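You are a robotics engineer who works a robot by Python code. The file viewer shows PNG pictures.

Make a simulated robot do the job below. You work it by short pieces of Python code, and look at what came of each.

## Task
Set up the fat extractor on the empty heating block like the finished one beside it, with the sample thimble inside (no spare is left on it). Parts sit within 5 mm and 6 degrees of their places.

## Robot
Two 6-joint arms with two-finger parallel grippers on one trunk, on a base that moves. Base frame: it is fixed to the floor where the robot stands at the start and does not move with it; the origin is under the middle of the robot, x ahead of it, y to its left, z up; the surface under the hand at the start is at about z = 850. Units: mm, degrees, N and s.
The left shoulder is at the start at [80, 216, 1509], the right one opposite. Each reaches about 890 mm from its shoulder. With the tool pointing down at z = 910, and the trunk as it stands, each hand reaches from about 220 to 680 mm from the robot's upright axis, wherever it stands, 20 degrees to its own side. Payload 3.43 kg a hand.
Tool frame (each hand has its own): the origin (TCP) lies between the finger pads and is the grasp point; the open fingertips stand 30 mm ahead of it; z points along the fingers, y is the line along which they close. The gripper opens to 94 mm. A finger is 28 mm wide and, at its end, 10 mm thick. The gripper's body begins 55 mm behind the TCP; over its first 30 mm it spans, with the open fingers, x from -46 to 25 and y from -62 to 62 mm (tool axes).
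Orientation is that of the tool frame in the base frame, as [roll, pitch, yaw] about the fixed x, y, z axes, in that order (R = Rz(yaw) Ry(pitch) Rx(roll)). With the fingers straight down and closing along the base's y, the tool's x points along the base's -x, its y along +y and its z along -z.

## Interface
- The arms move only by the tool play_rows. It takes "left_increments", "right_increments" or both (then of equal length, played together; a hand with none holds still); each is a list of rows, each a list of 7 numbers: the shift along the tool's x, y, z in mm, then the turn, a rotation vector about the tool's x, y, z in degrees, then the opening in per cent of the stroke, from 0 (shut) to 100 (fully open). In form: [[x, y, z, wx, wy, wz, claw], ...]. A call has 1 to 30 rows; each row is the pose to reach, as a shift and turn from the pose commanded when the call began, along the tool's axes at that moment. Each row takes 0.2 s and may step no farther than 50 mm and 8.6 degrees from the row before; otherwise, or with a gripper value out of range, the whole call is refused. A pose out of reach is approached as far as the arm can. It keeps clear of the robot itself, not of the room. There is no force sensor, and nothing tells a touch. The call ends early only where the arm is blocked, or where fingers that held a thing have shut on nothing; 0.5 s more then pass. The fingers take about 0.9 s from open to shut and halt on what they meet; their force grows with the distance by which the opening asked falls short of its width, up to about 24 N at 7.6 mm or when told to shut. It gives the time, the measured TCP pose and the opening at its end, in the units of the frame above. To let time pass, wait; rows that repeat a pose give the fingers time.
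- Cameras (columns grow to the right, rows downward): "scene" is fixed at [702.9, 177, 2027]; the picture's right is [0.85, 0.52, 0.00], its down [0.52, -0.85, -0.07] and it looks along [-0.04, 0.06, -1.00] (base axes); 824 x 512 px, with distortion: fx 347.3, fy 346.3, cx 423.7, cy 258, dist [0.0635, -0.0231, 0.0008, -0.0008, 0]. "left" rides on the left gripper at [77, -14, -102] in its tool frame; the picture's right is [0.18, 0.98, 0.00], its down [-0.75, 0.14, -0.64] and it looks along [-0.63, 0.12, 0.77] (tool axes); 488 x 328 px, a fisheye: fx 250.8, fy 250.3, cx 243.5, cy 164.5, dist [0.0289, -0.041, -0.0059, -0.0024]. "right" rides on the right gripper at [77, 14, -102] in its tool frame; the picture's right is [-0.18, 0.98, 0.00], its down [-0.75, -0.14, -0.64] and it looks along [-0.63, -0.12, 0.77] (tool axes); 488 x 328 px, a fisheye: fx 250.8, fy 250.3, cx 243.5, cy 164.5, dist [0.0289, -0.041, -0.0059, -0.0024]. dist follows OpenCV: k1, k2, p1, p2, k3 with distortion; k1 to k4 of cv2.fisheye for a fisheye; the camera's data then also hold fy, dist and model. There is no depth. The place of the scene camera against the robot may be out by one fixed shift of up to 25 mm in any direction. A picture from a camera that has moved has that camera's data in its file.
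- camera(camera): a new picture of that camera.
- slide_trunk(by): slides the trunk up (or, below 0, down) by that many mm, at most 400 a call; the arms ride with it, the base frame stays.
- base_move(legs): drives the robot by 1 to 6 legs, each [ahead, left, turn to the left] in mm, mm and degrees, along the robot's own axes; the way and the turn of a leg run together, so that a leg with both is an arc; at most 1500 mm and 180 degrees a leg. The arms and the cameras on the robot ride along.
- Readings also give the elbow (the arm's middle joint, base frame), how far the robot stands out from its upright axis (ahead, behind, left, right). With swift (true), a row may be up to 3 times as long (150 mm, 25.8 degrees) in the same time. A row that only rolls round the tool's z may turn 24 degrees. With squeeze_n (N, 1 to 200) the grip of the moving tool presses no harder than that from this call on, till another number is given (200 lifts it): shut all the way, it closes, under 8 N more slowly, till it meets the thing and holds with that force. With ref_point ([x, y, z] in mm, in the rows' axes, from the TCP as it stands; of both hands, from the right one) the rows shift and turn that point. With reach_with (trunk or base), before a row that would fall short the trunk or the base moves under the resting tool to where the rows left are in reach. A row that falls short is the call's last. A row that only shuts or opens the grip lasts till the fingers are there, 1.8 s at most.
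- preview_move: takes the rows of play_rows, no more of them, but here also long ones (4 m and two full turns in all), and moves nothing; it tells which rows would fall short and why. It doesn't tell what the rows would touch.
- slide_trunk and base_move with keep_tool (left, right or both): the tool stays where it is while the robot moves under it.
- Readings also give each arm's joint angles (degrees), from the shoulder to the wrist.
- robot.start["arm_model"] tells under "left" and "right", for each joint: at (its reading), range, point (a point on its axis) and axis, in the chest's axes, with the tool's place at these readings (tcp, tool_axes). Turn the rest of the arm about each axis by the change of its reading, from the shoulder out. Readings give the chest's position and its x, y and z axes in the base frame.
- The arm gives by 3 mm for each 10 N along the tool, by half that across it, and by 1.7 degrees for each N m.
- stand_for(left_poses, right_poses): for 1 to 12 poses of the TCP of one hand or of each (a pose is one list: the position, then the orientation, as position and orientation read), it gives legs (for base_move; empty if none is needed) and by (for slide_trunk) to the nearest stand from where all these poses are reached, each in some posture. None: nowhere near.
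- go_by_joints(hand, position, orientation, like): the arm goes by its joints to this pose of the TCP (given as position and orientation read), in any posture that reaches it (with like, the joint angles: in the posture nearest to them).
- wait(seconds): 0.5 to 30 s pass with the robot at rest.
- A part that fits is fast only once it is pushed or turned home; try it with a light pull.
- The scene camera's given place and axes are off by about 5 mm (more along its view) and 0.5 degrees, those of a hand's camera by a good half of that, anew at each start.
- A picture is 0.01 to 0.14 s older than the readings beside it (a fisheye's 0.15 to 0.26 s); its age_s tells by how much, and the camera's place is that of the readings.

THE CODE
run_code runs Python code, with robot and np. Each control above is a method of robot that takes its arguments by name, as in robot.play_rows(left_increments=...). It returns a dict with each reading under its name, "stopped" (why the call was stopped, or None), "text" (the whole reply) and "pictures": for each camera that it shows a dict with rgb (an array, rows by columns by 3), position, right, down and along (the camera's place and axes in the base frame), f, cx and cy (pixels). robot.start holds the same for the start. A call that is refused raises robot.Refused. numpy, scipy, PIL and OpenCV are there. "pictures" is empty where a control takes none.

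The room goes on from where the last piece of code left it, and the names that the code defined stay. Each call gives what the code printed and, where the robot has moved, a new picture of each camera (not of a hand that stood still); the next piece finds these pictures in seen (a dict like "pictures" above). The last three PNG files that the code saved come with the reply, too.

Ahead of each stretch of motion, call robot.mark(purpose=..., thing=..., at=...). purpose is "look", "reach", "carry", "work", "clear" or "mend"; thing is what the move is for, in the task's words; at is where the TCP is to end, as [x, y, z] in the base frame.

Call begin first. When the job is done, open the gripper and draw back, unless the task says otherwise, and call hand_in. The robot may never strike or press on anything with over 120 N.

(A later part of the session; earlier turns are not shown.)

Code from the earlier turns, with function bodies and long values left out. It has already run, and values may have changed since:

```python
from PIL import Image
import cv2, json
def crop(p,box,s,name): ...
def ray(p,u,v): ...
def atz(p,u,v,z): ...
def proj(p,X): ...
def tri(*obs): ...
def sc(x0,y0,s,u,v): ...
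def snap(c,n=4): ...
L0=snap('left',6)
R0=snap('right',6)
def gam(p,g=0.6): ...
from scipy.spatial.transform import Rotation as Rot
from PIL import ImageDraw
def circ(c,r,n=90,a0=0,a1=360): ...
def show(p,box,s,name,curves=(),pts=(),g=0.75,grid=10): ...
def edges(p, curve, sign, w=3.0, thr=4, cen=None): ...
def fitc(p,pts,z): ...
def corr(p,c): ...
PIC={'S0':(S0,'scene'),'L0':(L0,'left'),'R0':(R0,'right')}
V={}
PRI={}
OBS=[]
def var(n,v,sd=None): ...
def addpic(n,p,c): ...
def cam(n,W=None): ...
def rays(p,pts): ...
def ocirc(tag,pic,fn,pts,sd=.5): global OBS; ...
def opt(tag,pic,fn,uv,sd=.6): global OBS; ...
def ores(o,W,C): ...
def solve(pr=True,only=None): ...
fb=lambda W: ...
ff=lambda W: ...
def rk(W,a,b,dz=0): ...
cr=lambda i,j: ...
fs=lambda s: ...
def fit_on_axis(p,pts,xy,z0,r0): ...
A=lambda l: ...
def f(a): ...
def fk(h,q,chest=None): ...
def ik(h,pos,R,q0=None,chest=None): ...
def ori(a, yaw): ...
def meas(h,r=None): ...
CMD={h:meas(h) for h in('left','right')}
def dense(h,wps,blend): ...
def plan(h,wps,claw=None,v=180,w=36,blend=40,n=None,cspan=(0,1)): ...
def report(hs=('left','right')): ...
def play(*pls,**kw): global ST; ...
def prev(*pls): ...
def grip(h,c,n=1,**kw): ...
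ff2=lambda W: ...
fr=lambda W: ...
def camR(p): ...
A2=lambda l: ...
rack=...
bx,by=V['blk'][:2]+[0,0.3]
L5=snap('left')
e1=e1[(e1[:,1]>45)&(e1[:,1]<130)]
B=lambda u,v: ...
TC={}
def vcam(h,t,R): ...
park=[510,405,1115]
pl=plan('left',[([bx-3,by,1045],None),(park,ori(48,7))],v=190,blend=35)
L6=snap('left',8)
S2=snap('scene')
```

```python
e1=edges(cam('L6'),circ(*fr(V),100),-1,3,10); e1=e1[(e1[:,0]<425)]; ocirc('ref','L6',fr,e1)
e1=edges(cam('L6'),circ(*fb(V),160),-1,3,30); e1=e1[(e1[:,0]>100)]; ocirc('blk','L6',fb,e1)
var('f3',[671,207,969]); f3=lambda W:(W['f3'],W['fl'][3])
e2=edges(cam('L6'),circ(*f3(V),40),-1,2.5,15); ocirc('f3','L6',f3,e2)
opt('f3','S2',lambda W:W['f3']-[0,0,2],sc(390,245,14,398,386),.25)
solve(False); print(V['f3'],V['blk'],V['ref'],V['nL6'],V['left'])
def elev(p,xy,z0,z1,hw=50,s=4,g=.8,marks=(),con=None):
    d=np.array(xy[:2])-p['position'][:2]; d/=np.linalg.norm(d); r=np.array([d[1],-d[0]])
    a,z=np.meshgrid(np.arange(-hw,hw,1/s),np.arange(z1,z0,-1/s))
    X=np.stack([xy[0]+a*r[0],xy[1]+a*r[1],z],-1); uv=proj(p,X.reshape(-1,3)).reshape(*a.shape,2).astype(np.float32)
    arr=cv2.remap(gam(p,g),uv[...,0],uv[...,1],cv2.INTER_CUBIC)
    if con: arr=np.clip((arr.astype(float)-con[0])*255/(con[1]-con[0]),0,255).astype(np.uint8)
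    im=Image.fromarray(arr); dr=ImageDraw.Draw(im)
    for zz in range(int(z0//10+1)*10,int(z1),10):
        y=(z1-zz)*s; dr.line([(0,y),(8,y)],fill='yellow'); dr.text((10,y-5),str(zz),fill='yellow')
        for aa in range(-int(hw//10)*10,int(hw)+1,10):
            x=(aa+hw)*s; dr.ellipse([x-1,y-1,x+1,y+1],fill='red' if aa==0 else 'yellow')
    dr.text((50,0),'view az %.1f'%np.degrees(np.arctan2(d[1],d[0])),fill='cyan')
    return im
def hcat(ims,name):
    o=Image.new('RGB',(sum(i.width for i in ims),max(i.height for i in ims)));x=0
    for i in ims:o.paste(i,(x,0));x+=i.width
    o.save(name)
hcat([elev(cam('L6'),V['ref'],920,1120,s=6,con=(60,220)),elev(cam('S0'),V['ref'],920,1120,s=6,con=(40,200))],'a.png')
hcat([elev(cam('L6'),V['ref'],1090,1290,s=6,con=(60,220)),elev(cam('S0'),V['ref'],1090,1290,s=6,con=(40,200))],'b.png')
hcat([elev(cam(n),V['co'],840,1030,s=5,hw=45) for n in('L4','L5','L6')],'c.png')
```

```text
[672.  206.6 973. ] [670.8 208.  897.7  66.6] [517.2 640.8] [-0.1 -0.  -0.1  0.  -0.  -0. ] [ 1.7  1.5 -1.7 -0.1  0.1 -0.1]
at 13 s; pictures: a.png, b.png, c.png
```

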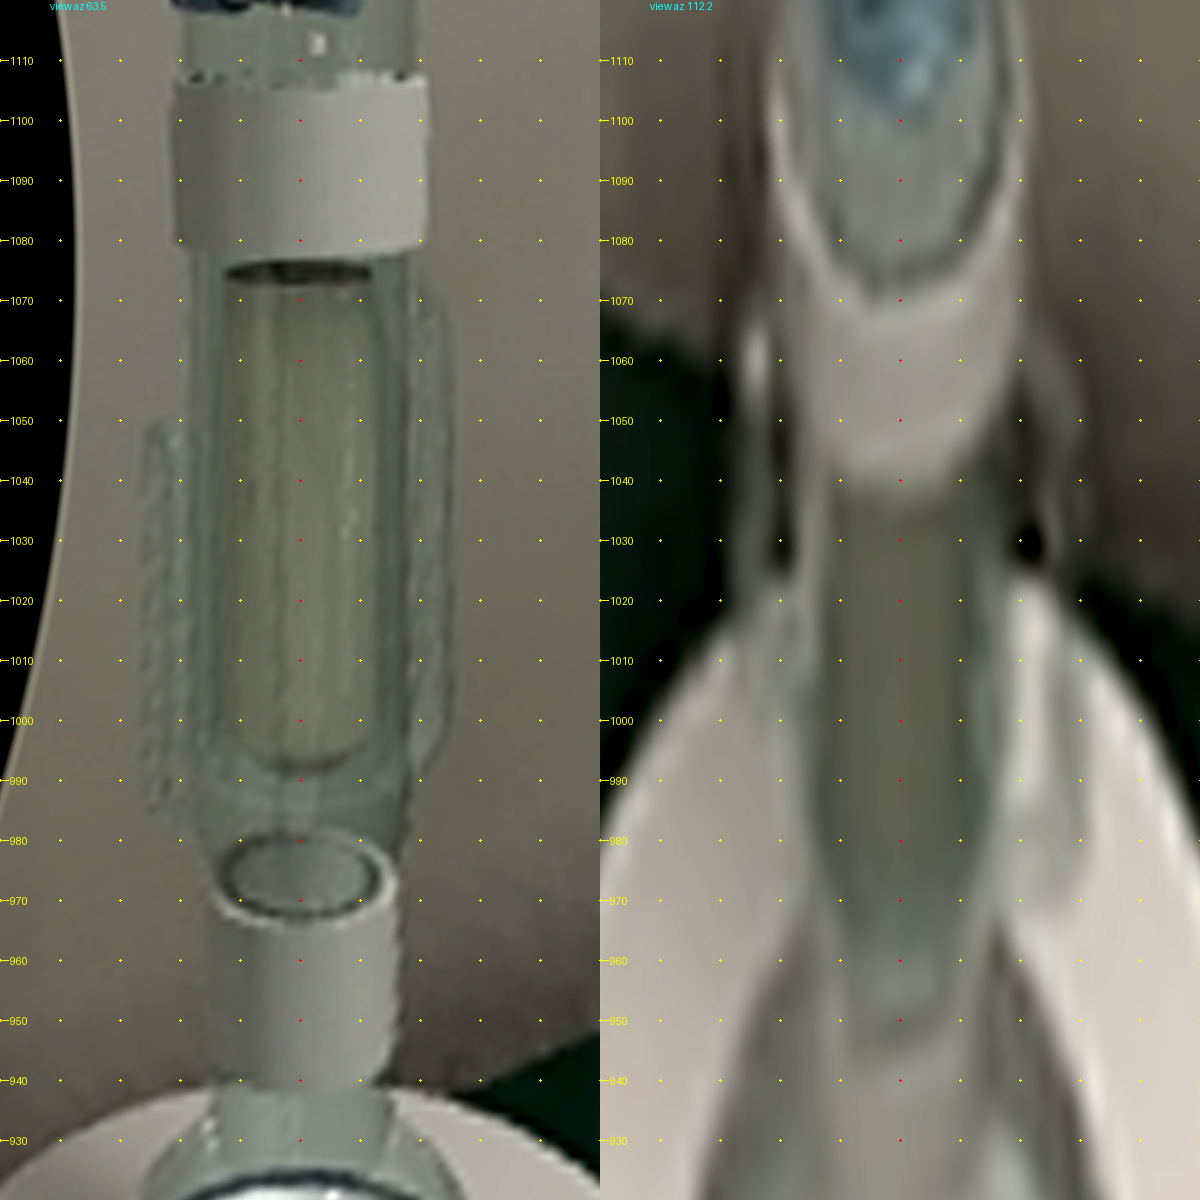

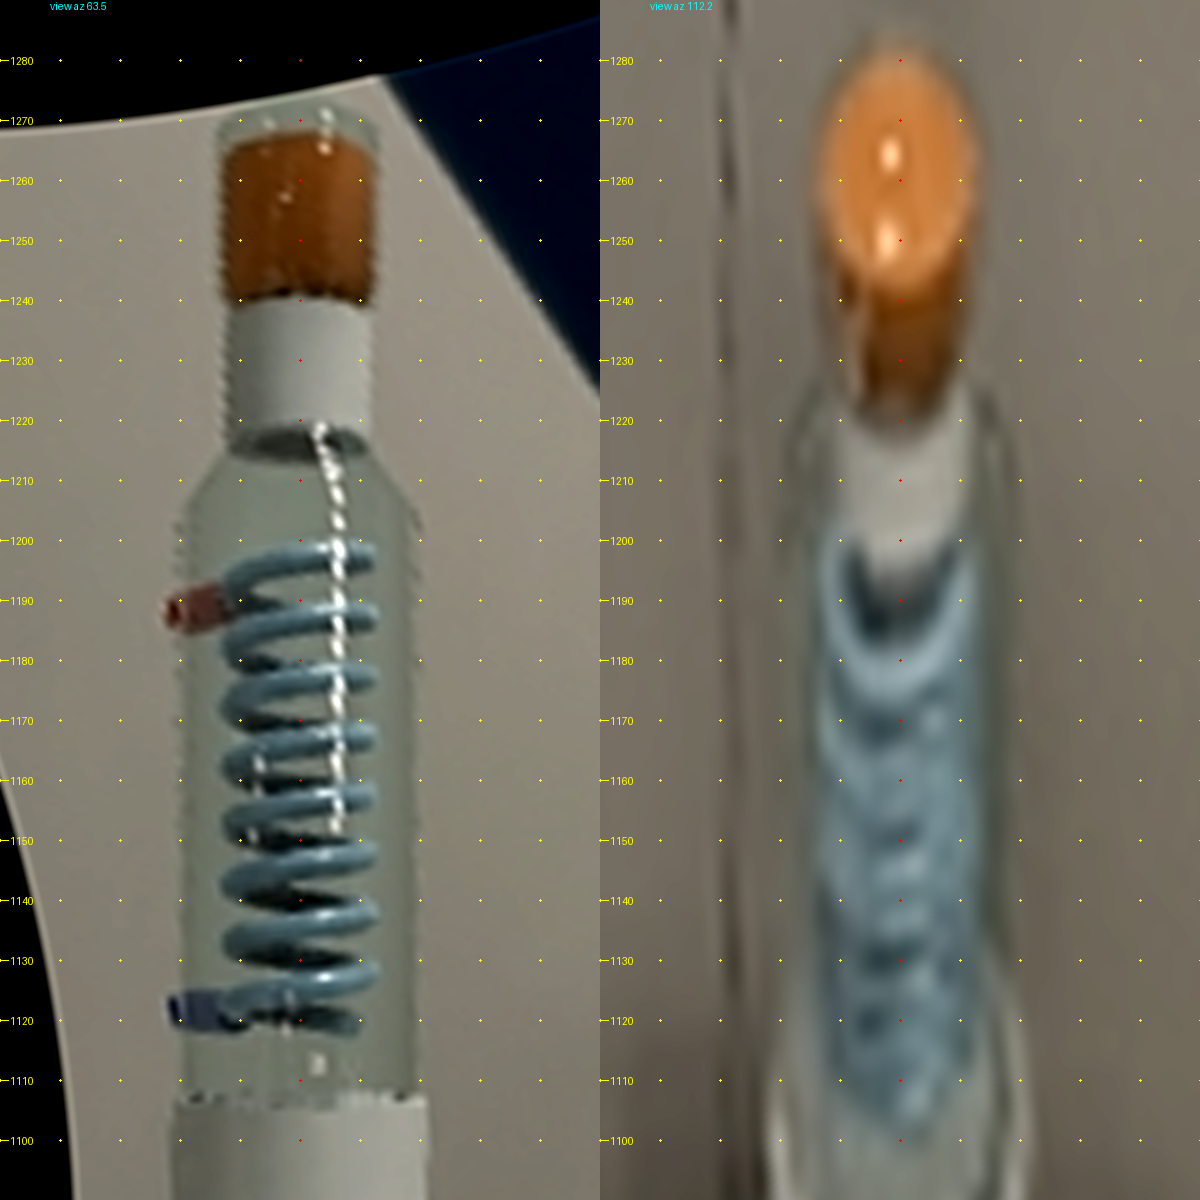

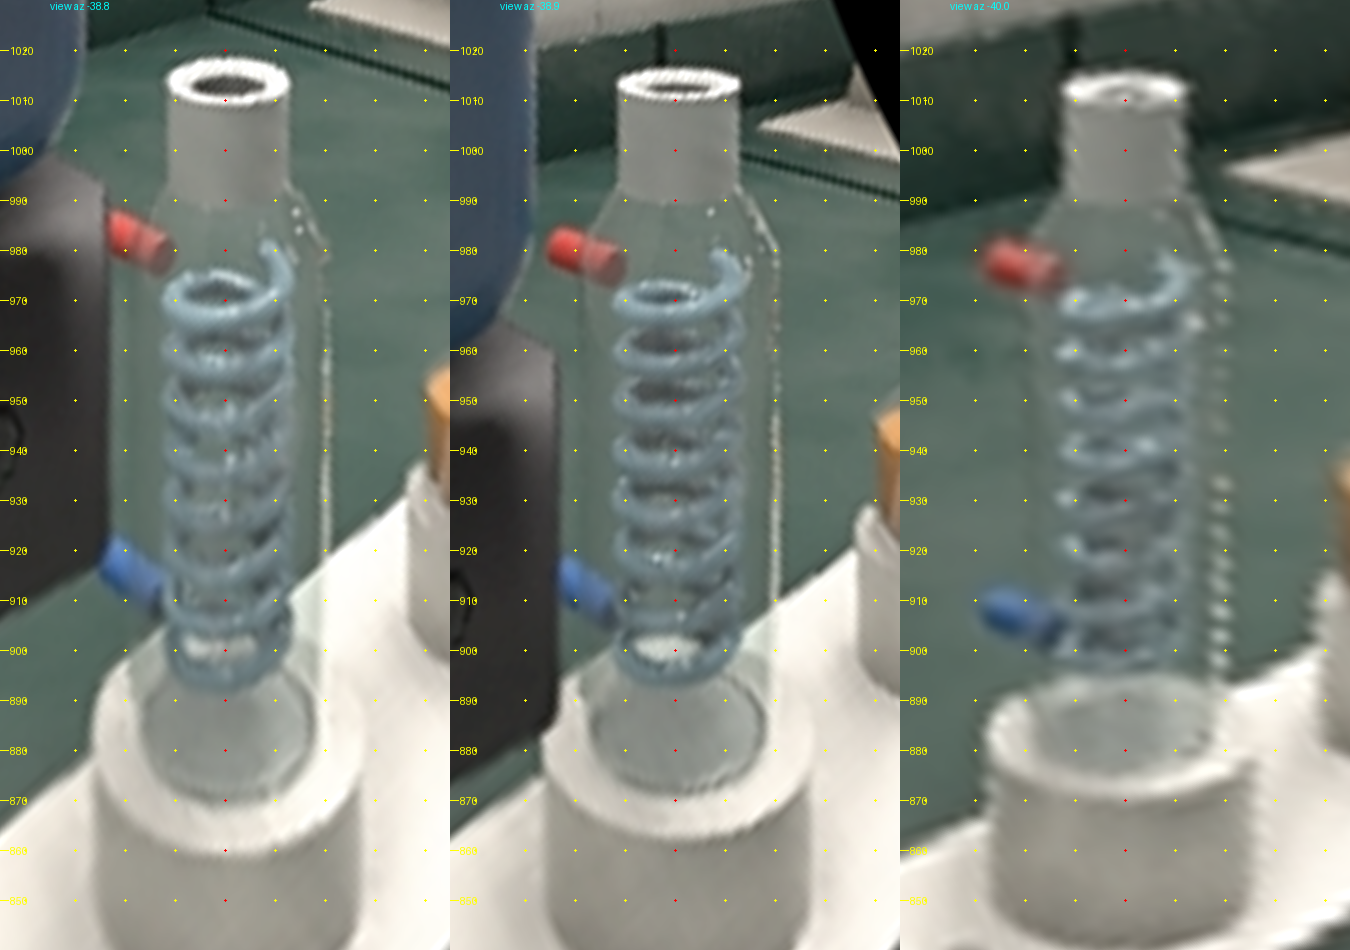

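```python
def toolplane(p,h,y,s=10,g=.5):
    q=dict(p); q['position']=TC[h][0]; q['right'],q['down'],q['along']=TC[h][1].T; q=corr(q,V[h])
    xs,zs=np.meshgrid(np.arange(-30,30,1/s),np.arange(-55,40,1/s))
    uv=proj(q,np.stack([xs,0*xs+y,zs],-1).reshape(-1,3)).reshape(*xs.shape,2).astype(np.float32)
    im=Image.fromarray(cv2.remap(gam(p,g),uv[...,0],uv[...,1],cv2.INTER_CUBIC)); d=ImageDraw.Draw(im)
    for z in range(-50,40,10):
        d.text((0,(z+55)*s-5),str(z),fill='yellow')
        for x in range(-20,30,10): d.ellipse([(x+30)*s-2,(z+55)*s-2,(x+30)*s+2,(z+55)*s+2],fill='red' if x==0 else 'yellow')
    return im
hcat([toolplane(L0,'left',47),toolplane(R0,'right',-47),toolplane(R0,'right',47)],'a.png')
var('ex',[815,-142,1016.5,21.2],[50,50,3,1]); fe=lambda W:(W['ex'][:3],W['ex'][3])
opt('ex','S0',lambda W:W['ex'][:3],sc(370,375,16,415,498),.3)
solve(False); print(V['ex'],V['th'],V['co'],V['right'])
hcat([elev(cam('R0'),V['ex'],840,1030,s=5,hw=45),elev(cam('R0'),V['th'],840,1030,s=5,hw=45),elev(cam('L5'),[803.5,-53],840,1030,s=5,hw=45)],'b.png')
ch=[0,0,1509-150]
for n,p,a,y in[('th',[817,-236,945],42,18),('thup',[817,-236,1125],42,18),('ex',[815,-142,1010],42,-10),('exP',[672,207,1100],42,80),('exPhi',[672,207,1150],42,80),('co',[792,36,965],42,-10),('coP',[672,207,1189],42,80),('coPhi',[672,207,1240],42,80),('dr',[803,-53,913],42,15),('drP',[672,207,1267],42,50),('drPhi',[672,207,1310],42,50)]:
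    print(n,*ik('right',np.array(p),ori(a,y),chest=ch))
print(ik('right',np.array([778,-249,1140]),ori(42,18)))
```

```text
[ 815.  -143.4 1016.5   21.2] [ 826.4 -233.8  933.2] [ 792.6   36.2 1012.9] [-1.9 -0.1  0.9 -0.  -0.2 -0. ]
th [  5.9  47.9   0.   40.3  20.5 -50.7 -31.6] 7.701364583310528e-13
thup [  5.9  52.4   0.   64.3  16.1 -77.7 -21.7] 2.9755884829081674e-13
ex [ -9.2  46.8   0.   54.3 -14.5 -61.4  21.6] 6.072475826711762e-14
exP [-26.8  56.7   0.   50.9  32.9 -81.  -50.6] 2.9686803862474864e-13
exPhi [-26.8  59.7   0.   54.   32.5 -86.1 -47.2] 2.37339720914038e-13
co [-25.5  62.4   0.   14.8 -32.8 -45.9  52.1] 4.532638402007854e-13
coP [-26.8  62.7   0.   55.1  32.4 -89.5 -45.1] 5.208028778994039e-13
coPhi [-26.8  67.4   0.   54.8  32.5 -93.3 -42.7] 2.7226606317231917e-13
dr [-12.1  48.2   0.   34.    3.  -40.2  -4.4] 1.9553028976481567e-12
drP [-32.2  63.    0.   70.4  11.8 -92.8 -12.8] 2.4169063158740534e-13
drPhi [-32.2  68.    0.   68.3  11.9 -95.6 -12.2] 2.77311069140346e-12
(array([  7.6,  38.8,   0. ,  65.5,  18.4, -66.4, -27.2]), np.float64(1.8116148547111204e-13))
at 13 s; pictures: a.png, b.png
```

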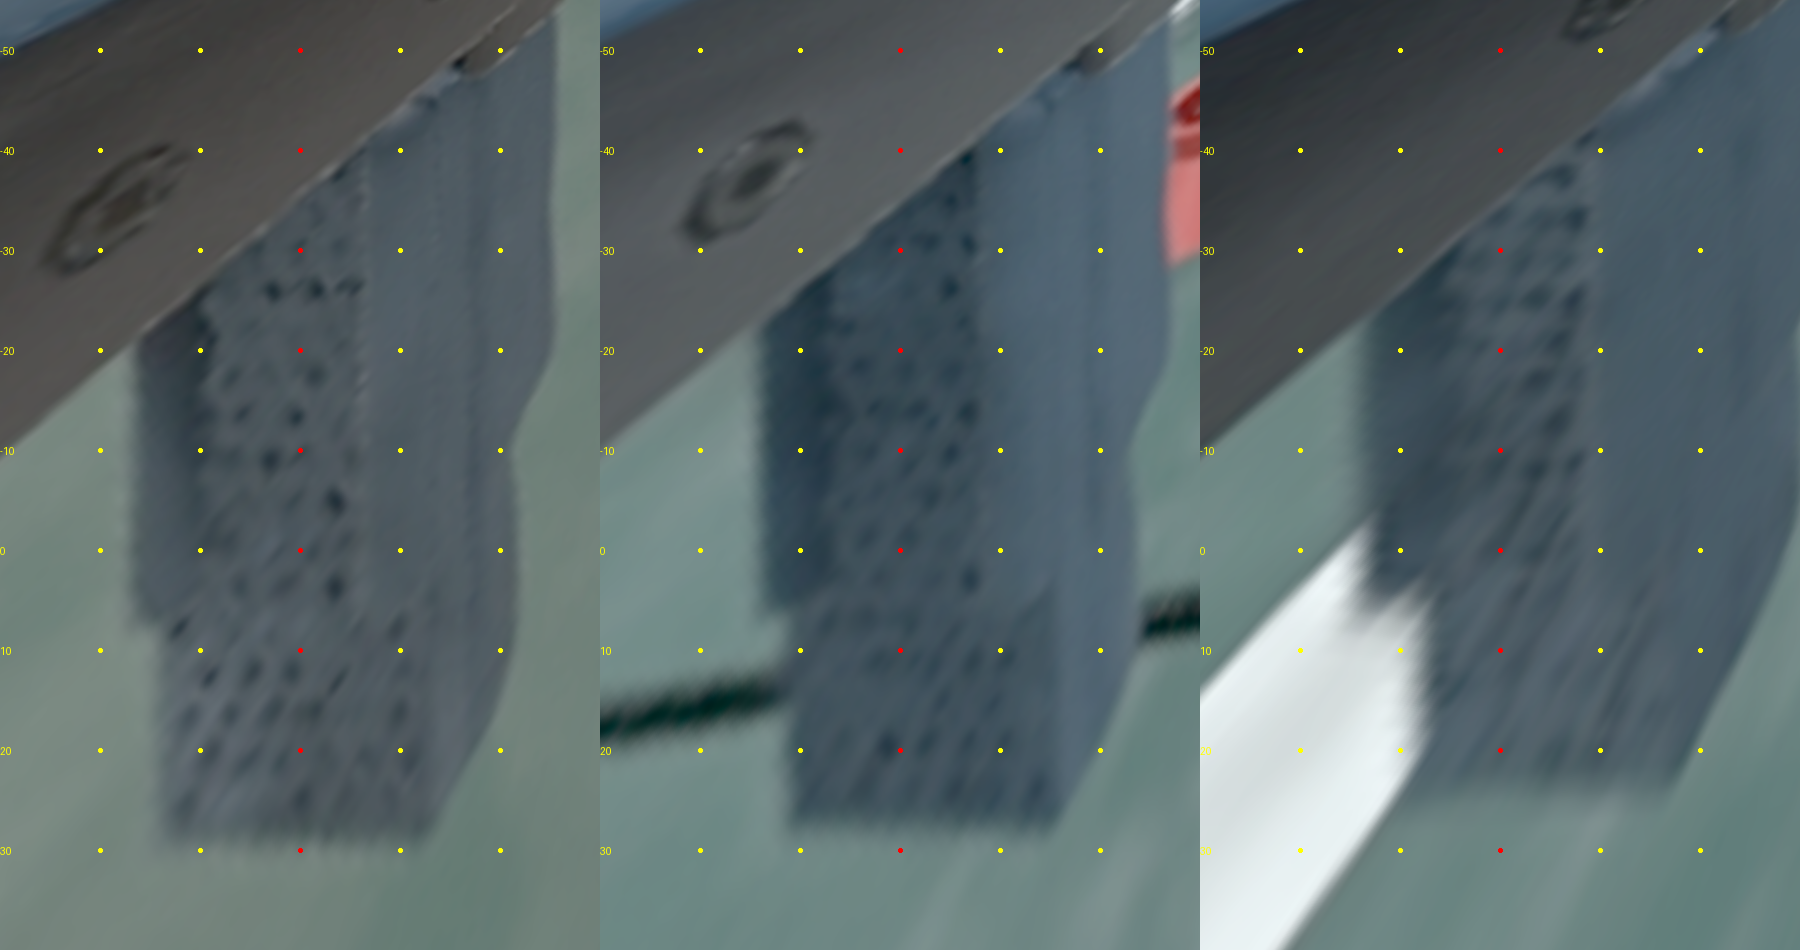

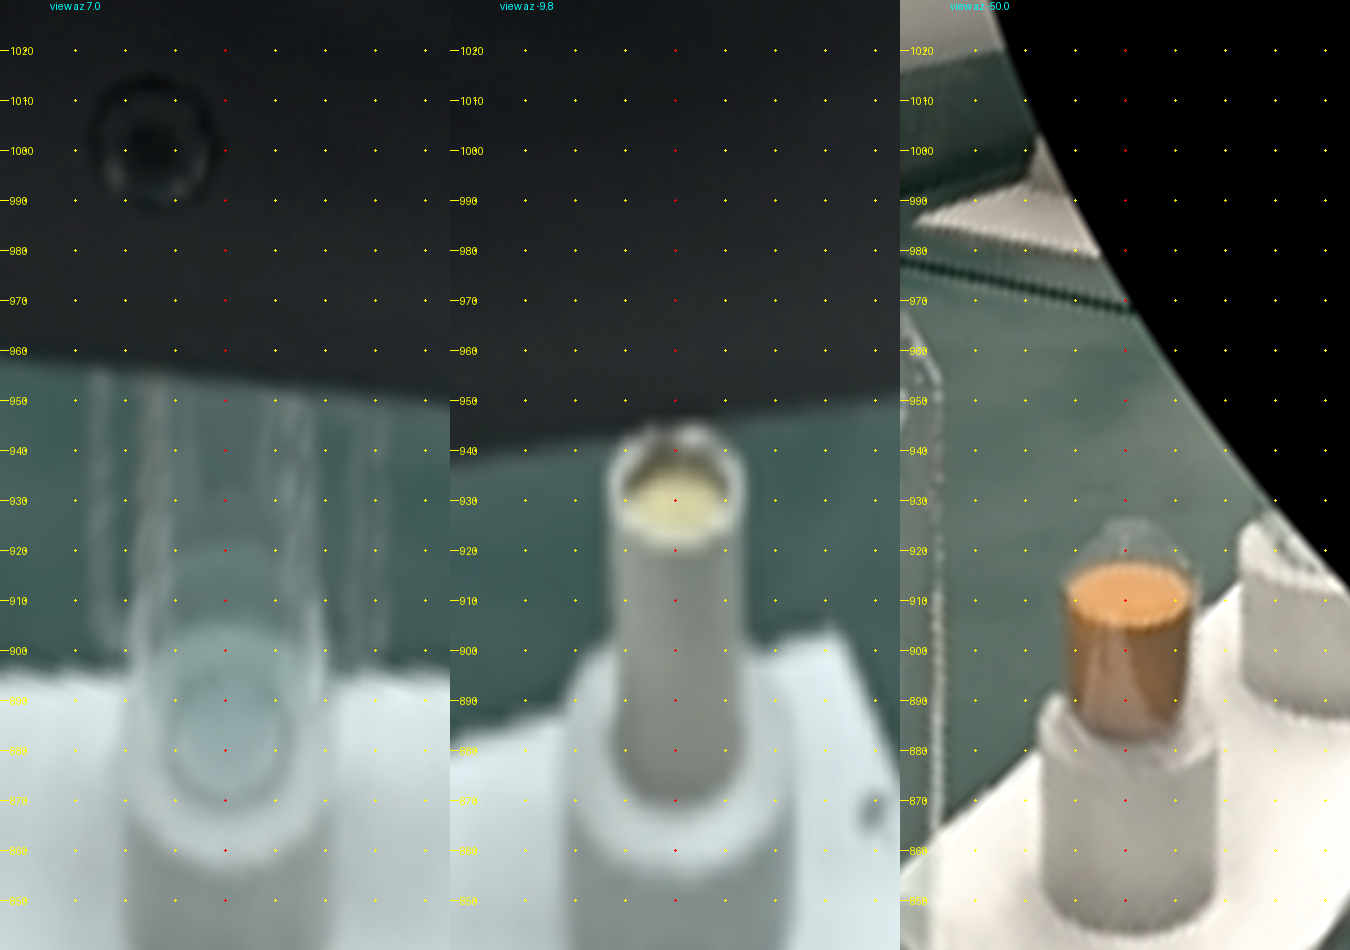

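```python
LEAN=42
def gp(xy,zc,yaw,ahead=10):
    y=np.radians(yaw); return np.array([xy[0]-ahead*np.cos(y),xy[1]-ahead*np.sin(y),zc+31.7])
CMD['right']=(np.array([594.3,-192.9,1106.5]),ori(0,0))
g=gp(V['th'],918,18); R=ori(LEAN,18); pre=g-65*R[:,2]
pl=plan('right',[(pre+[0,0,170],R)],claw=55,v=180)
prev(pl)
robot.mark(purpose='reach',thing='sample thimble',at=g.tolist())
play(pl)
RA=snap('right'); addpic('RA',RA,'right')
ST=robot.slide_trunk(by=-170,keep_tool='left')
CMD['right']=(pre,R); report()
R2=snap('right',6); addpic('R2',R2,'right'); L7=snap('left',6); addpic('L7',L7,'left')
cs=[circ(V['th'],13),circ(*fe(V)),circ(V['co'],12.3),circ(*fb(V)),circ(*f3(V))]
rack=[np.linspace(rk(V,a*V['rk'][5],b*V['rk'][4]),rk(V,c*V['rk'][5],d*V['rk'][4]),40) for a,b,c,d in[(-1,-1,-1,1),(1,-1,1,1),(-1,1,1,1),(-1,-1,1,-1)]]
show(cam('R2'),(140,0,488,230),4.5,'a.png',cs+rack,grid=20)
show(cam('RA'),(140,0,488,230),4.5,'b.png',cs+rack,grid=20)
show(cam('L7'),(0,0,160,120),8,'c.png',cs+rack,grid=20)
```

```text
every row is in reach
t 14.9 stopped: None chest [0.0, 0.1, 1508.1]
right [ 776.  -251.  1167.2] [-179.7, 42.0, -162.0] w 53.3 err [ 0.46 -0.71 -0.8 ] [-0.21 -0.07 -0.2 ] q [7.8, 39.3, 0.0, 69.6, 17.8, -70.8, -25.9]
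t 17.8 stopped: None chest [0.7, 0.4, 1337.4]
left [ 512.   403.5 1116.5] [179.7, 48.0, -173.1] w 55.8 err [ 2.  -1.5  1.5] [0.2  0.02 0.12] q [31.0, 15.6, 0.0, 133.8, 17.9, -103.2, -12.4]
right [ 775.2 -251.4  997.6] [-179.8, 41.9, -162.1] w 53.3 err [-0.34 -1.11 -0.4 ] [-0.17  0.05 -0.23] q [7.8, 39.2, 0.0, 69.8, 17.8, -70.9, -25.8]
at 18 s; pictures: scene, right, a.png, b.png, c.png
```

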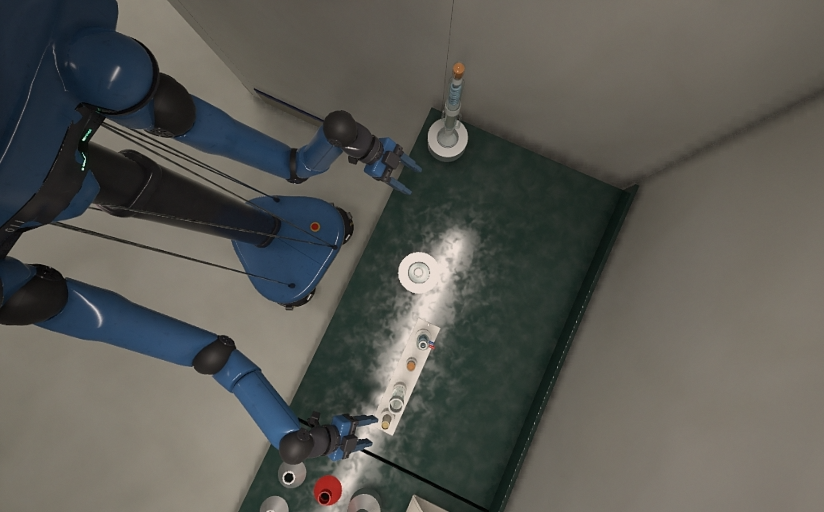

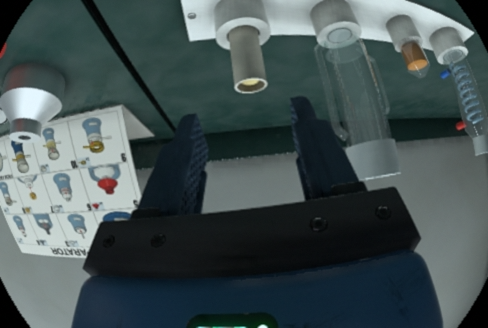

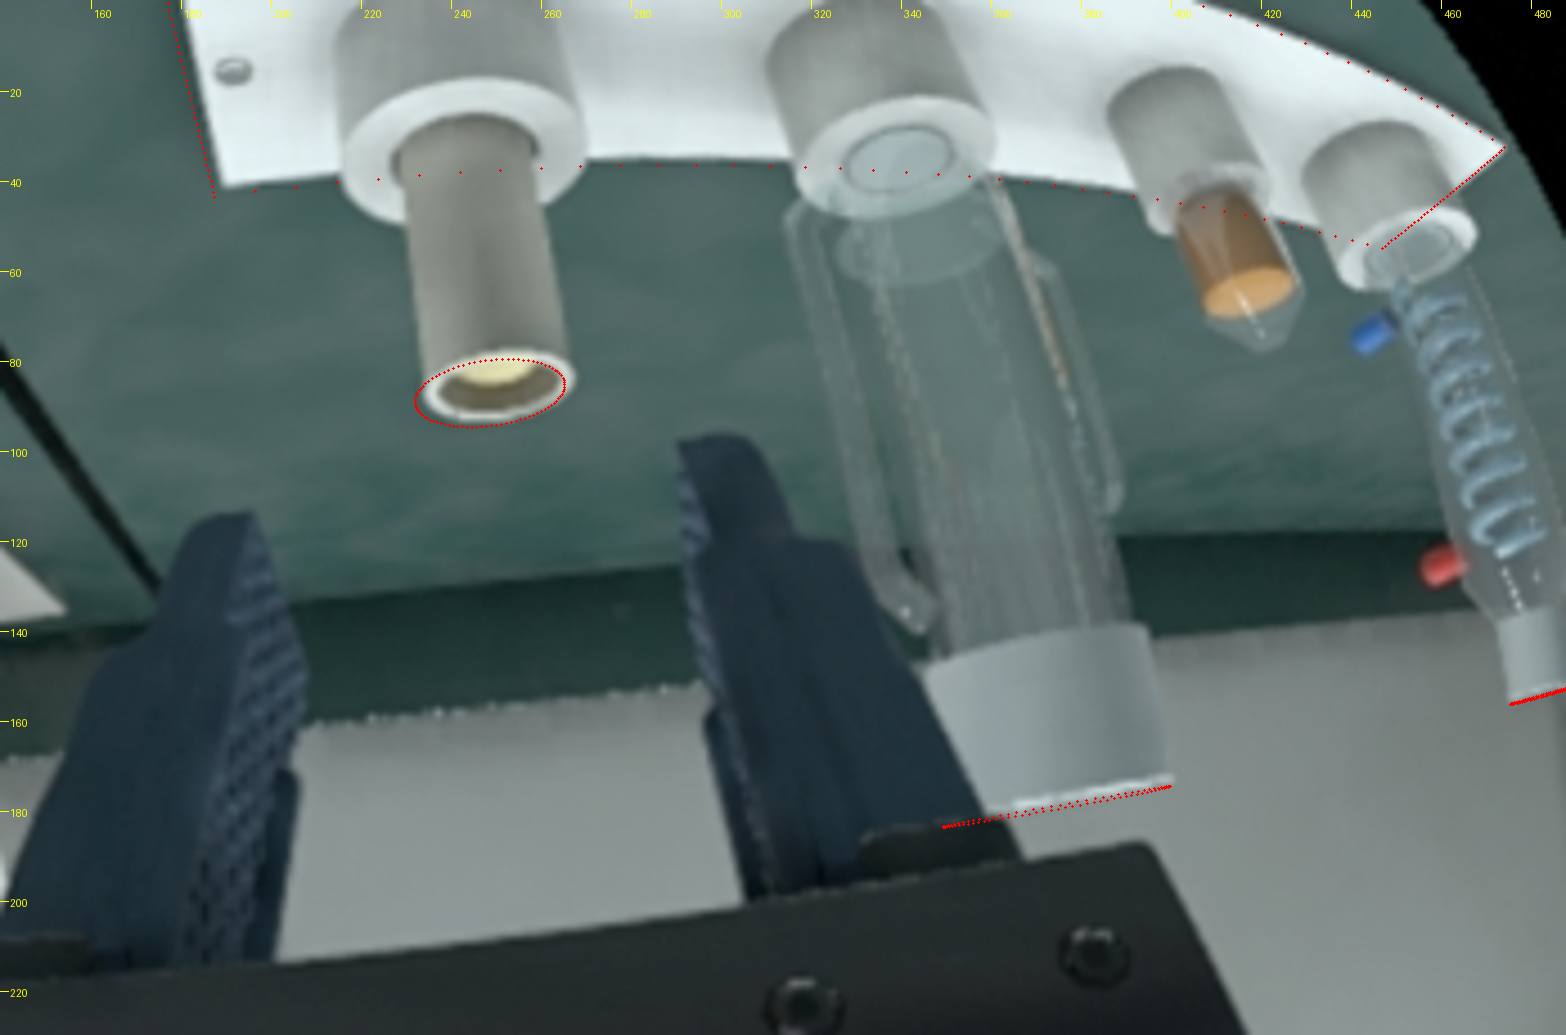

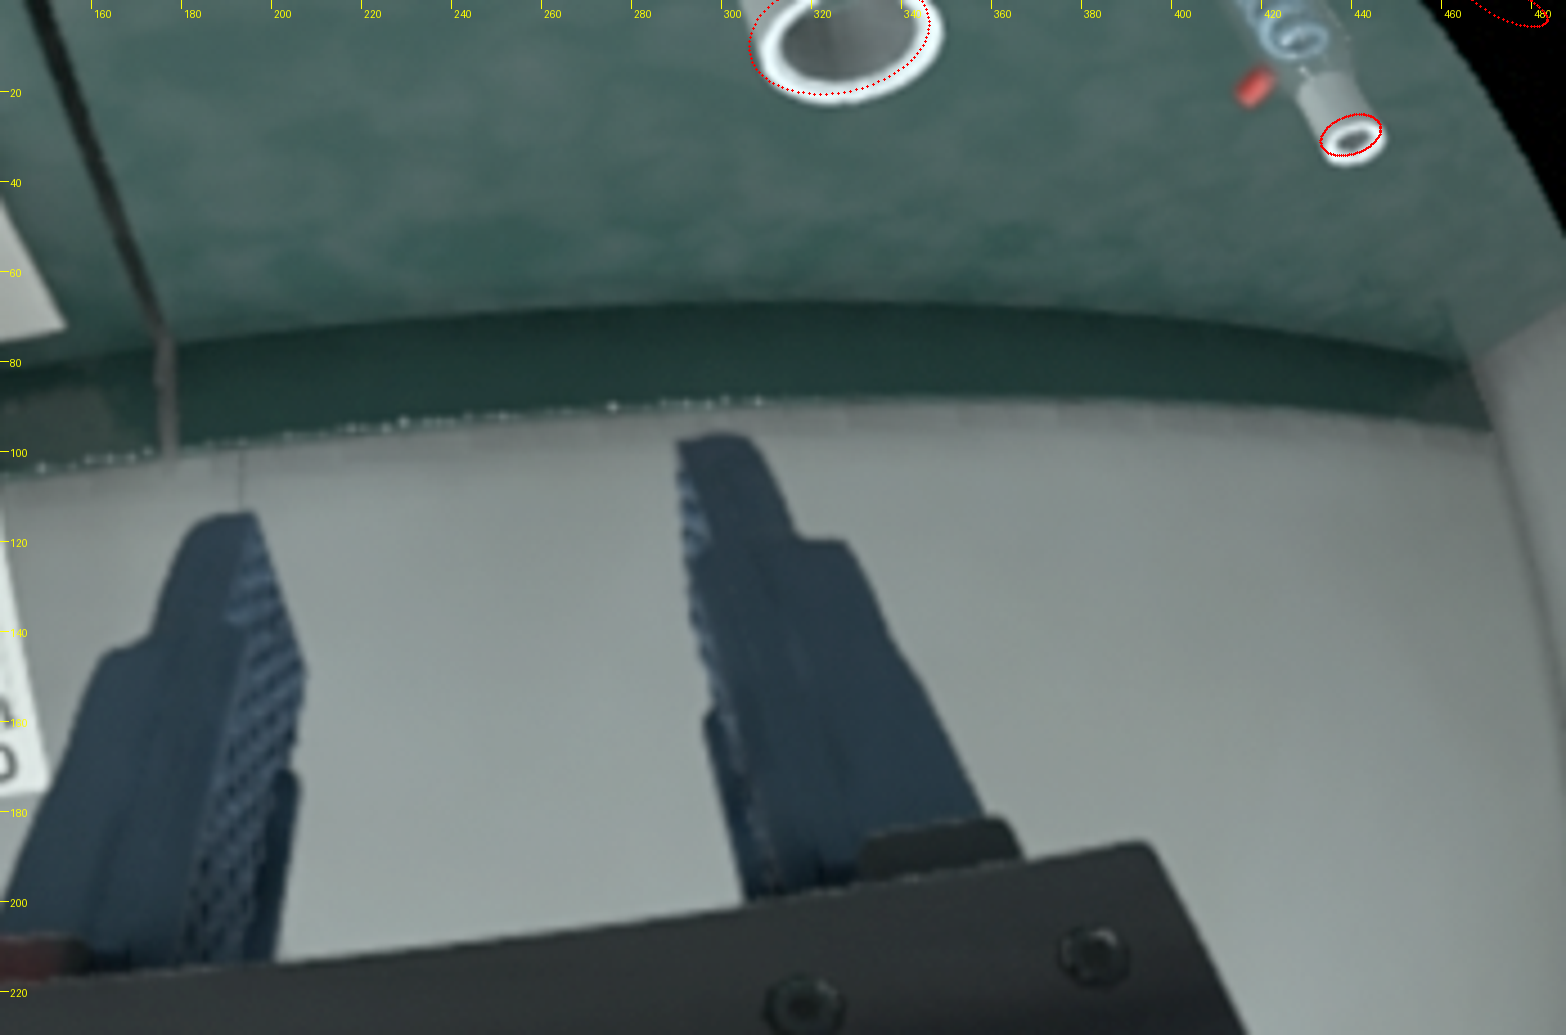

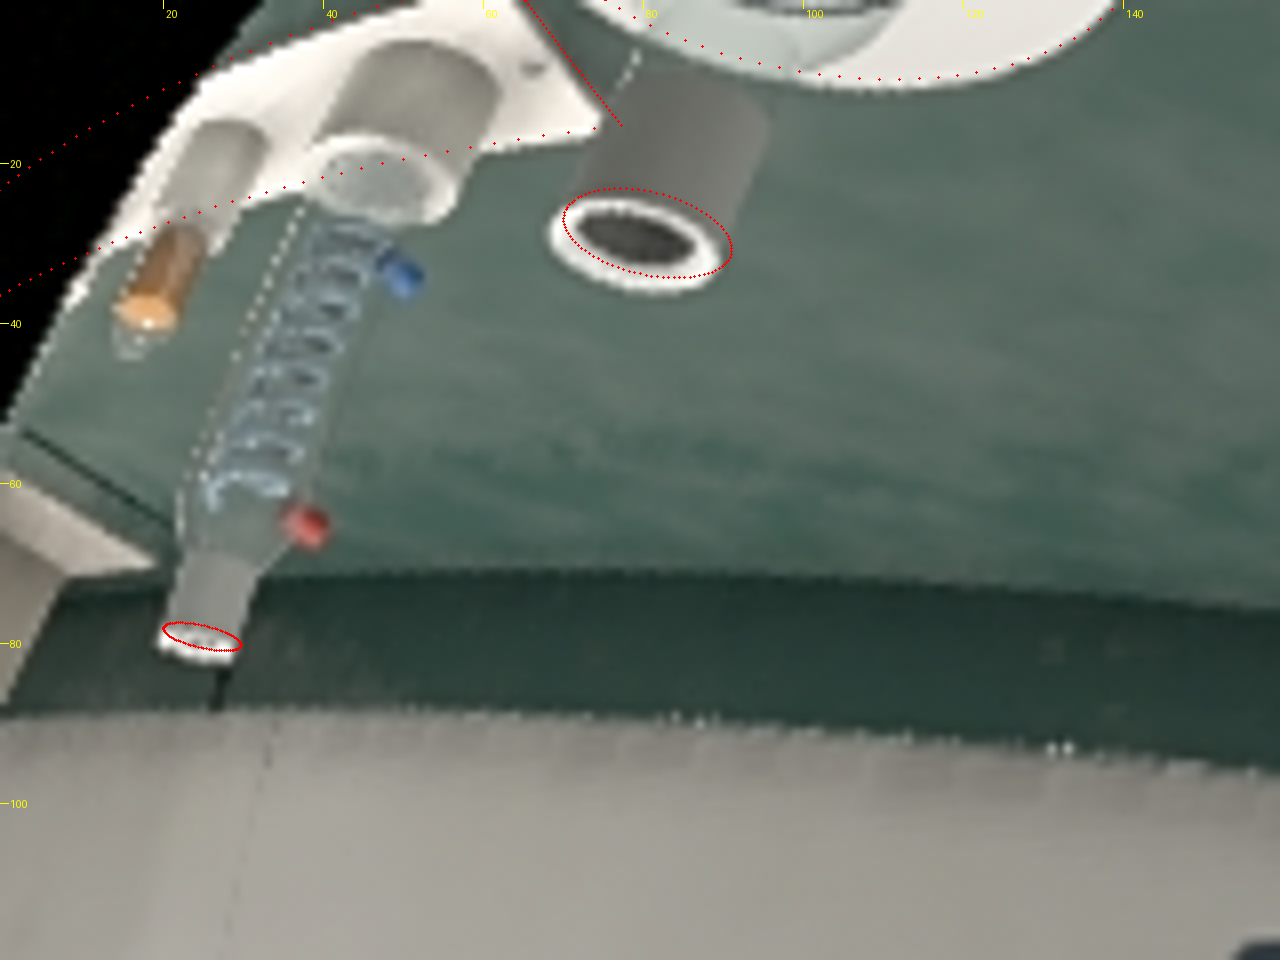

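```python
def addpic(n,p,c):
    PIC[n]=(p,c)
    if c!='scene': var('n'+n,np.zeros(6),[1.2,1.2,1.2,.15,.15,.15])
for k in V:
    if k[0]=='n' and k[1:] in PIC: PRI[k]=(np.zeros(6),np.array([1.2,1.2,1.2,.15,.15,.15]))
C=lambda u,v:sc(140,0,4.5,u,v)
var('thr',[13],2); var('cor',[12.3],2); var('dr',[803.5,-53,911])
ft=lambda W:(W['th'],W['thr'][0]); fc=lambda W:(W['co'],W['cor'][0]); pc=lambda W:W['co']; pd=lambda W:W['dr']
ocirc('th','R2',ft,[C(*q) for q in[(421,396),(574,377),(500,349),(490,423),(450,361),(550,406),(440,417),(555,357)]])
opt('c+-','R2',cr(1,-1),C(222,188)); opt('s-','R2',fs(-1),C(233,71)); opt('c-+','R2',cr(-1,1),C(1506,148))
opt('dr','R2',pd,C(1248,292)); opt('dr','L4',pd,B(255,503)); opt('dr','S0',pd,sc(400,320,16,177,748),.4); opt('dr','L1',pd,sc(0,165,9,245,467))
ocirc('ex','RA',fe,[C(*q) for q in[(757,50),(780,90),(835,103),(900,88),(943,35),(932,5),(775,12)]])
opt('co','RA',pc,C(1354,142),.4)
ocirc('ex','R2',fe,[C(1172,779)])
D=lambda u,v:sc(0,0,8,u,v)
opt('co','L7',pc,D(198,646),.4); opt('c++','L7',cr(1,1),D(606,131)); opt('s+','L7',fs(1),D(533,68)); opt('dr','L7',pd,D(146,311))
e2=edges(cam('L7'),circ(atz(cam('L7'),*D(636,244),973),16.2,40),-1,2,15); ocirc('f3','L7',f3,e2)
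e1=edges(cam('L7'),circ(*fb(V),160),-1,3,30); e1=e1[(e1[:,0]>100)]; ocirc('blk','L7',fb,e1)
var('exb',[815,-143,883]); opt('exb','R2',lambda W:W['exb'],C(898,160)); opt('exb','R0',lambda W:W['exb'],sc(200,80,5,481,455))
solve()
hcat([elev(cam('R2'),V['ex'],840,1030,s=5,hw=45),elev(cam('R2'),V['th'],840,1030,s=5,hw=45),elev(cam('R2'),V['dr'],840,1030,s=5,hw=45),elev(cam('R2'),V['co'],840,1030,s=5,hw=45)],'a.png')
print('red tip',tri((cam('R2'),*C(1426,570)),(cam('RA'),*C(1243,97)),(cam('S0'),*sc(400,320,16,552,450))))
print(V['nR2'],cam('R2')['position'],R2['position'],vcam('right',*CMD['right'])['position'])
```

```text
scene [ 5.77 -6.59  9.09  0.12 -0.01 -0.12] +- [5.   4.59 3.61 0.22 0.26 0.15]
left [ 2.21  1.12 -1.69 -0.01  0.15 -0.06] +- [1.67 1.17 1.26 0.16 0.14 0.12]
right [-2.1   0.56  0.64  0.13 -0.09 -0.13] +- [1.74 1.43 1.55 0.19 0.18 0.15]
blk [669.77 208.3  897.91  66.43] +- [1.45 1.68 1.35 0.29]
fl [523.2  301.74 951.09  16.24] +- [1.33 1.89 1.33 0.12]
tab [850.] +- [5.]
rk [808.44 -98.82 853.33   6.9  185.81  40.71] +- [1.82 1.75 1.64 0.21 0.86 0.47]
scr [178.22] +- [0.86]
th [ 825.24 -232.96  933.72] +- [2.06 1.96 1.54]
co [ 791.89   36.78 1012.2 ] +- [1.68 1.71 1.35]
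fl2 [521.36 241.4 ] +- [1.29 1.75]
ref [516.79 640.18] +- [1.74 2.86]
f3 [670.97 206.63 973.2 ] +- [1.53 1.74 1.25]
ex [ 813.9  -142.13 1016.65   21.98] +- [1.79 1.81 1.31 0.27]
thr [13.49] +- [0.25]
cor [12.3] +- [2.]
dr [803.28 -54.08 909.58] +- [1.72 1.81 1.56]
exb [ 813.11 -143.71  883.75] +- [2.45 2.16 2.24]
[('blk', 'L0', 0.14), ('blk', 'R0', 0.08), ('blk', 'S0', 0.12), ('fl', 'L0', 0.07), ('fl', 'S0', 0.1), ('c-+', 'R0', 0.25), ('c--', 'R0', 0.48), ('c+-', 'R0', 0.14), ('c-+', 'S0', 0.17), ('c+-', 'S0', 0.02), ('c++', 'S0', 0.17), ('s+', 'R0', 0.46), ('s-', 'R0', 0.07), ('s+', 'S0', 0.1), ('th', 'R0', 0.04), ('th', 'S0', 0.13), ('co', 'R0', 0.78), ('co', 'S0', 0.06), ('fl2', 'L1', 0.09), ('fl2', 'S1', 0.14), ('blk', 'L1', 0.1), ('ref', 'S0', 0.06), ('ref', 'L1', 0.08), ('co', 'L1', 0.15), ('fl2', 'L2', 0.14), ('blk', 'L2', 0.19), ('blk', 'L4', 0.15), ('blk', 'L5', 0.12), ('c-+', 'L4', 0.17), ('c++', 'L4', 0.21), ('s+', 'L4', 0.23), ('co', 'L4', 0.09), ('ref', 'L6', 0.08), ('blk', 'L6', 0.07), ('f3', 'L6', 0.11), ('f3', 'S2', 0.02), ('ex', 'S0', 0.06), ('th', 'R2', 0.29), ('c+-', 'R2', 0.06), ('s-', 'R2', 0.16), ('c-+', 'R2', 0.11), ('dr', 'R2', 0.15), ('dr', 'L4', 0.33), ('dr', 'S0', 0.08), ('dr', 'L1', 0.14), ('ex', 'RA', 0.2), ('co', 'RA', 0.05), ('ex', 'R2', 0.11), ('co', 'L7', 0.15), ('c++', 'L7', 0.5), ('s+', 'L7', 0.27), ('dr', 'L7', 0.1), ('f3', 'L7', 0.17), ('blk', 'L7', 0.07), ('exb', 'R2', 0.11), ('exb', 'R0', 0.16)]
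red tip (array([829.3,  41. , 969.8]), [np.float64(0.8312242005165965), np.float64(0.6900923059279888), np.float64(0.3782801708458161)])
[ 0.1  1.1  0.2 -0.   0.  -0. ] [ 654.2 -278.6 1021.4] [ 652.8 -276.6 1020.1] [ 651.6 -276.4 1021.9]
at 18 s; pictures: a.png
```

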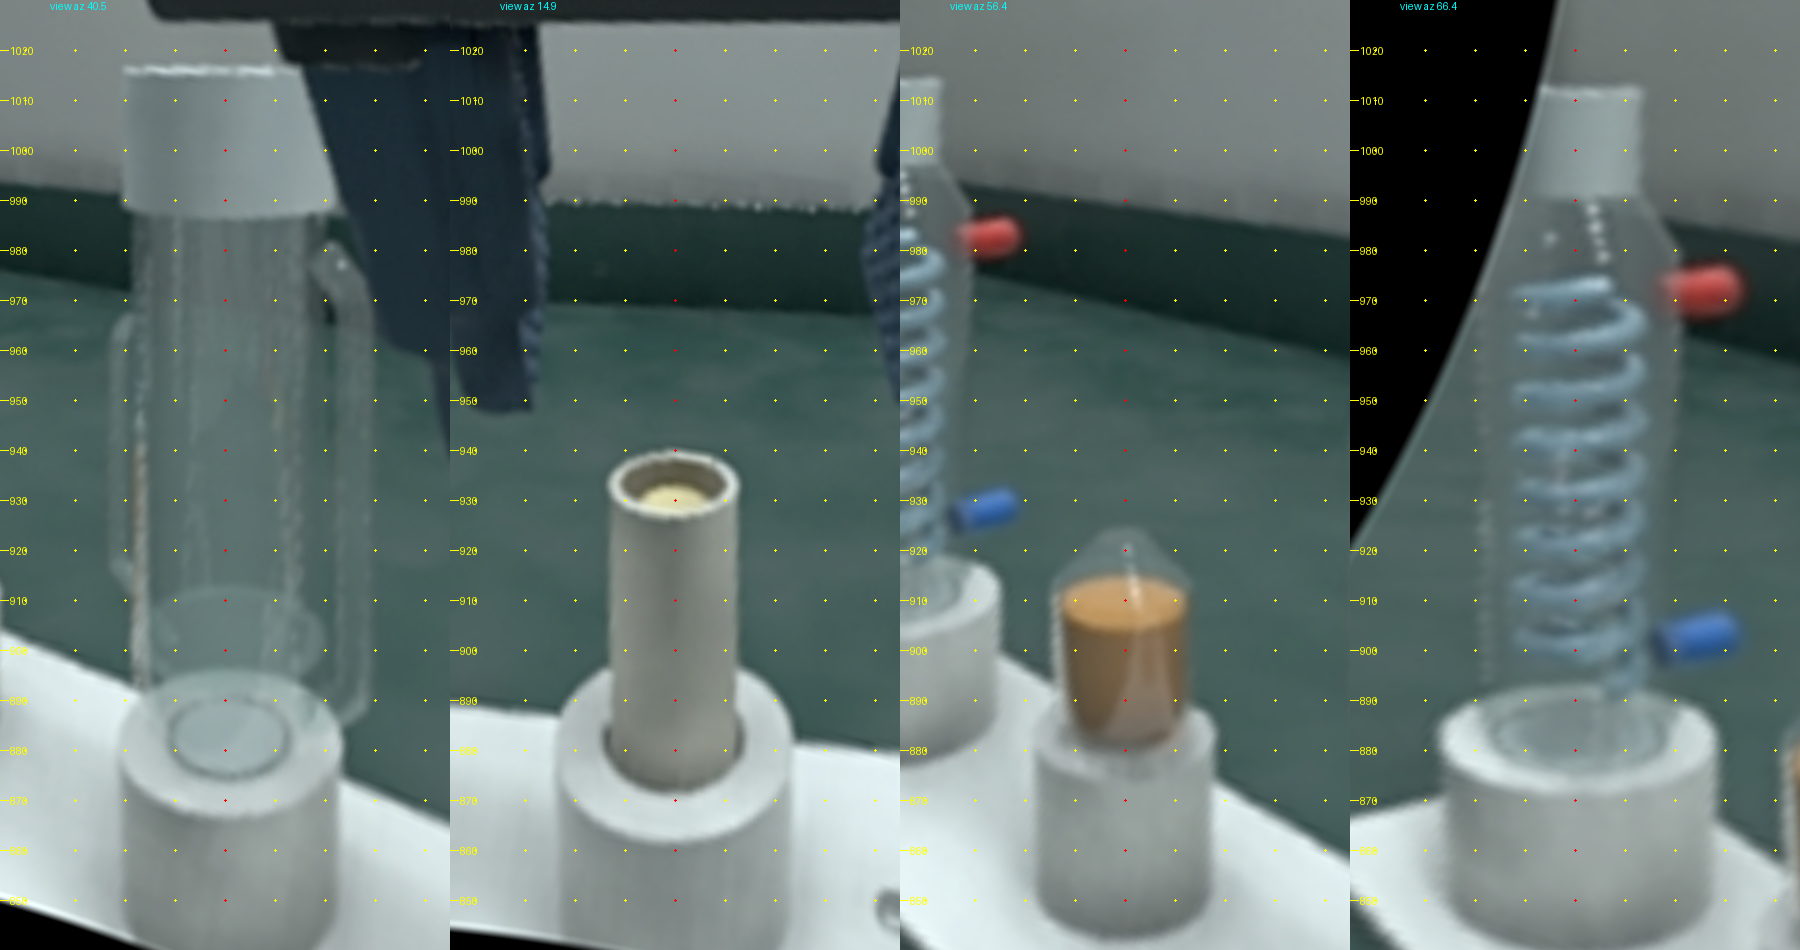

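```python
def nomR(s):
    R=np.array([[-.18*s,.98,0],[-.754,-.14*s,-.6416],[-.6307,-.118*s,.7669]]).T; R[:,0]=np.cross(R[:,1],R[:,2]);U,_,Vt=np.linalg.svd(R); return U@Vt
TC['right']=(np.array([77,14,-101.7]),nomR(1)); TC['left']=(np.array([77,-14,-101.7]),nomR(-1))
for h,p in(('right',R0),('left',L0)):
    q=dict(p); q['position']=TC[h][0]; q['right'],q['down'],q['along']=TC[h][1].T; PIC['T'+h]=(q,h)
var('tip',[13.7,0,29.5],[.7,.4,.7])
tip=lambda s,w:(lambda W:[W['tip'][0],s*(w/2+W['tip'][1]),W['tip'][2]])
tipf=lambda s,w:(lambda W:[-W['tip'][0],s*(w/2+W['tip'][1]),W['tip'][2]])
opt('t-53','Tright',tip(-1,53.3),C(255,511));opt('t+53','Tright',tip(1,53.3),C(677,440));opt('f-53','Tright',tipf(-1,53.3),C(309,668),1.5)
opt('t+94','Tright',tip(1,94),sc(200,80,5,623,69))
opt('t-67','Tleft',tip(-1,67.1),sc(130,20,5,266,377));opt('t+67','Tleft',tip(1,67.1),sc(130,20,5,840,474));opt('f+67','Tleft',tipf(1,67.1),sc(130,20,5,778,645),1.5)
opt('t-94','Tleft',tip(-1,94),sc(140,0,5,106,464));opt('t+94','Tleft',tip(1,94),sc(140,0,5,888,596))
solve(False)
print(V['right'],V['left'],V['tip']); Cc={n:cam(n) for n in PIC}
print([(o[0],ores(o,V,Cc)) for o in OBS if o[1][0]=='T'])
def tcp(n):
    h=PIC[n][1]; c=cam(n); t=cam('T'+h); R=camR(c)@camR(t).T; return c['position']-R@t['position'],R
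for n in['L0','L1','L2','L4','L5','L6','L7','R0','RA','R2']: print(n,tcp(n)[0],Rot.from_matrix(tcp(n)[1]).as_euler('xyz',degrees=True))
print(CMD['right'][0],V['th'],V['ex'],V['co'],V['dr'],V['f3'])
```

```text
[-1.1  0.4  1.7  0.1 -0.1 -0.1] [ 2.9  1.2 -0.8  0.   0.2 -0.1] [13.4  0.7 29.2]
[('t-53', array([ 0.2, -0.3])), ('t+53', array([-0.3,  0.3])), ('f-53', array([-0.1,  0.7])), ('t+94', array([ 0.2, -0.1])), ('t-67', array([0.2, 0.3])), ('t+67', array([-0.4, -0.2])), ('f+67', array([-0.2,  0.5])), ('t-94', array([0. , 0.2])), ('t+94', array([ 0.2, -0.4]))]
L0 [571.8 216.9 997.9] [ 180.     0.  -179.9]
L1 [523.2 300.5 998.5] [-179.8    0.   180. ]
L2 [523.5 242.6 948.6] [-180.    -0.  -179.9]
L4 [ 671.3  208.2 1001.6] [-179.9   -0.  -179.9]
L5 [671.9 207.8 968.2] [180.    0.1 179.9]
L6 [ 512.1  404.8 1116.3] [-180.    47.8 -172.9]
L7 [ 512.5  404.5 1115. ] [ 179.8   48.1 -173. ]
R0 [ 593.6 -191.9 1106.7] [180.    0.  179.9]
RA [ 775.6 -250.6 1165.6] [-179.8   41.9 -161.9]
R2 [ 776.6 -251.5  996.8] [-179.9   41.9 -162.1]
[ 775.5 -250.3  998. ] [ 825.9 -231.7  933.4] [ 814.6 -140.9 1016.3   22. ] [ 792.4   37.9 1011.8] [803.8 -52.9 909.3] [671.5 207.6 972.8]
at 18 s; pictures: none, as the robot has not moved
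```

```python
OFF=np.array([0.6,-0.8,-1.2])   # true minus commanded
g=gp(V['th'],918,18)-OFF
play(plan('right',[(g,None)],v=90))
R3=snap('right',3); addpic('R3',R3,'right')
e=edges(cam('R3'),circ(*ft(V),40),-1,4,6)
m=np.median(abs(np.array([np.linalg.norm(atz(cam('R3'),*q,V['th'][2])[:2]-V['th'][:2]) for q in e])-13.3)) if len(e)>8 else 99
print(len(e),m)
show(cam('R3'),(160,20,360,220),5,'a.png',[circ(*ft(V))],[e],grid=20)
if m<4:
    grip('right',0,squeeze_n=8)
    R4=snap('right',3)
    show(corr(R4,V['right']),(160,20,360,220),5,'b.png',[circ(*ft(V))],grid=20)
```

```text
t 19.3 stopped: None chest [0.5, 0.4, 1337.7]
right [ 814.2 -235.8  953. ] [-179.9, 42.0, -162.1] w 53.3 err [-1.6  -1.86  2.1 ] [-0.07 -0.02 -0.17] q [5.8, 46.4, 0.0, 48.2, 18.8, -56.5, -28.7]
10 2.6853038887430882
t 22.0 stopped: None chest [0.3, 0.4, 1337.7]
right [ 813.8 -234.4  950.5] [-180.0, 41.9, -162.2] w 23.7 err [-2.   -0.46 -0.4 ] [-0.03  0.1  -0.2 ] q [5.8, 46.3, 0.0, 48.3, 18.7, -56.6, -28.7]
at 22 s; pictures: scene, right, a.png, b.png
```

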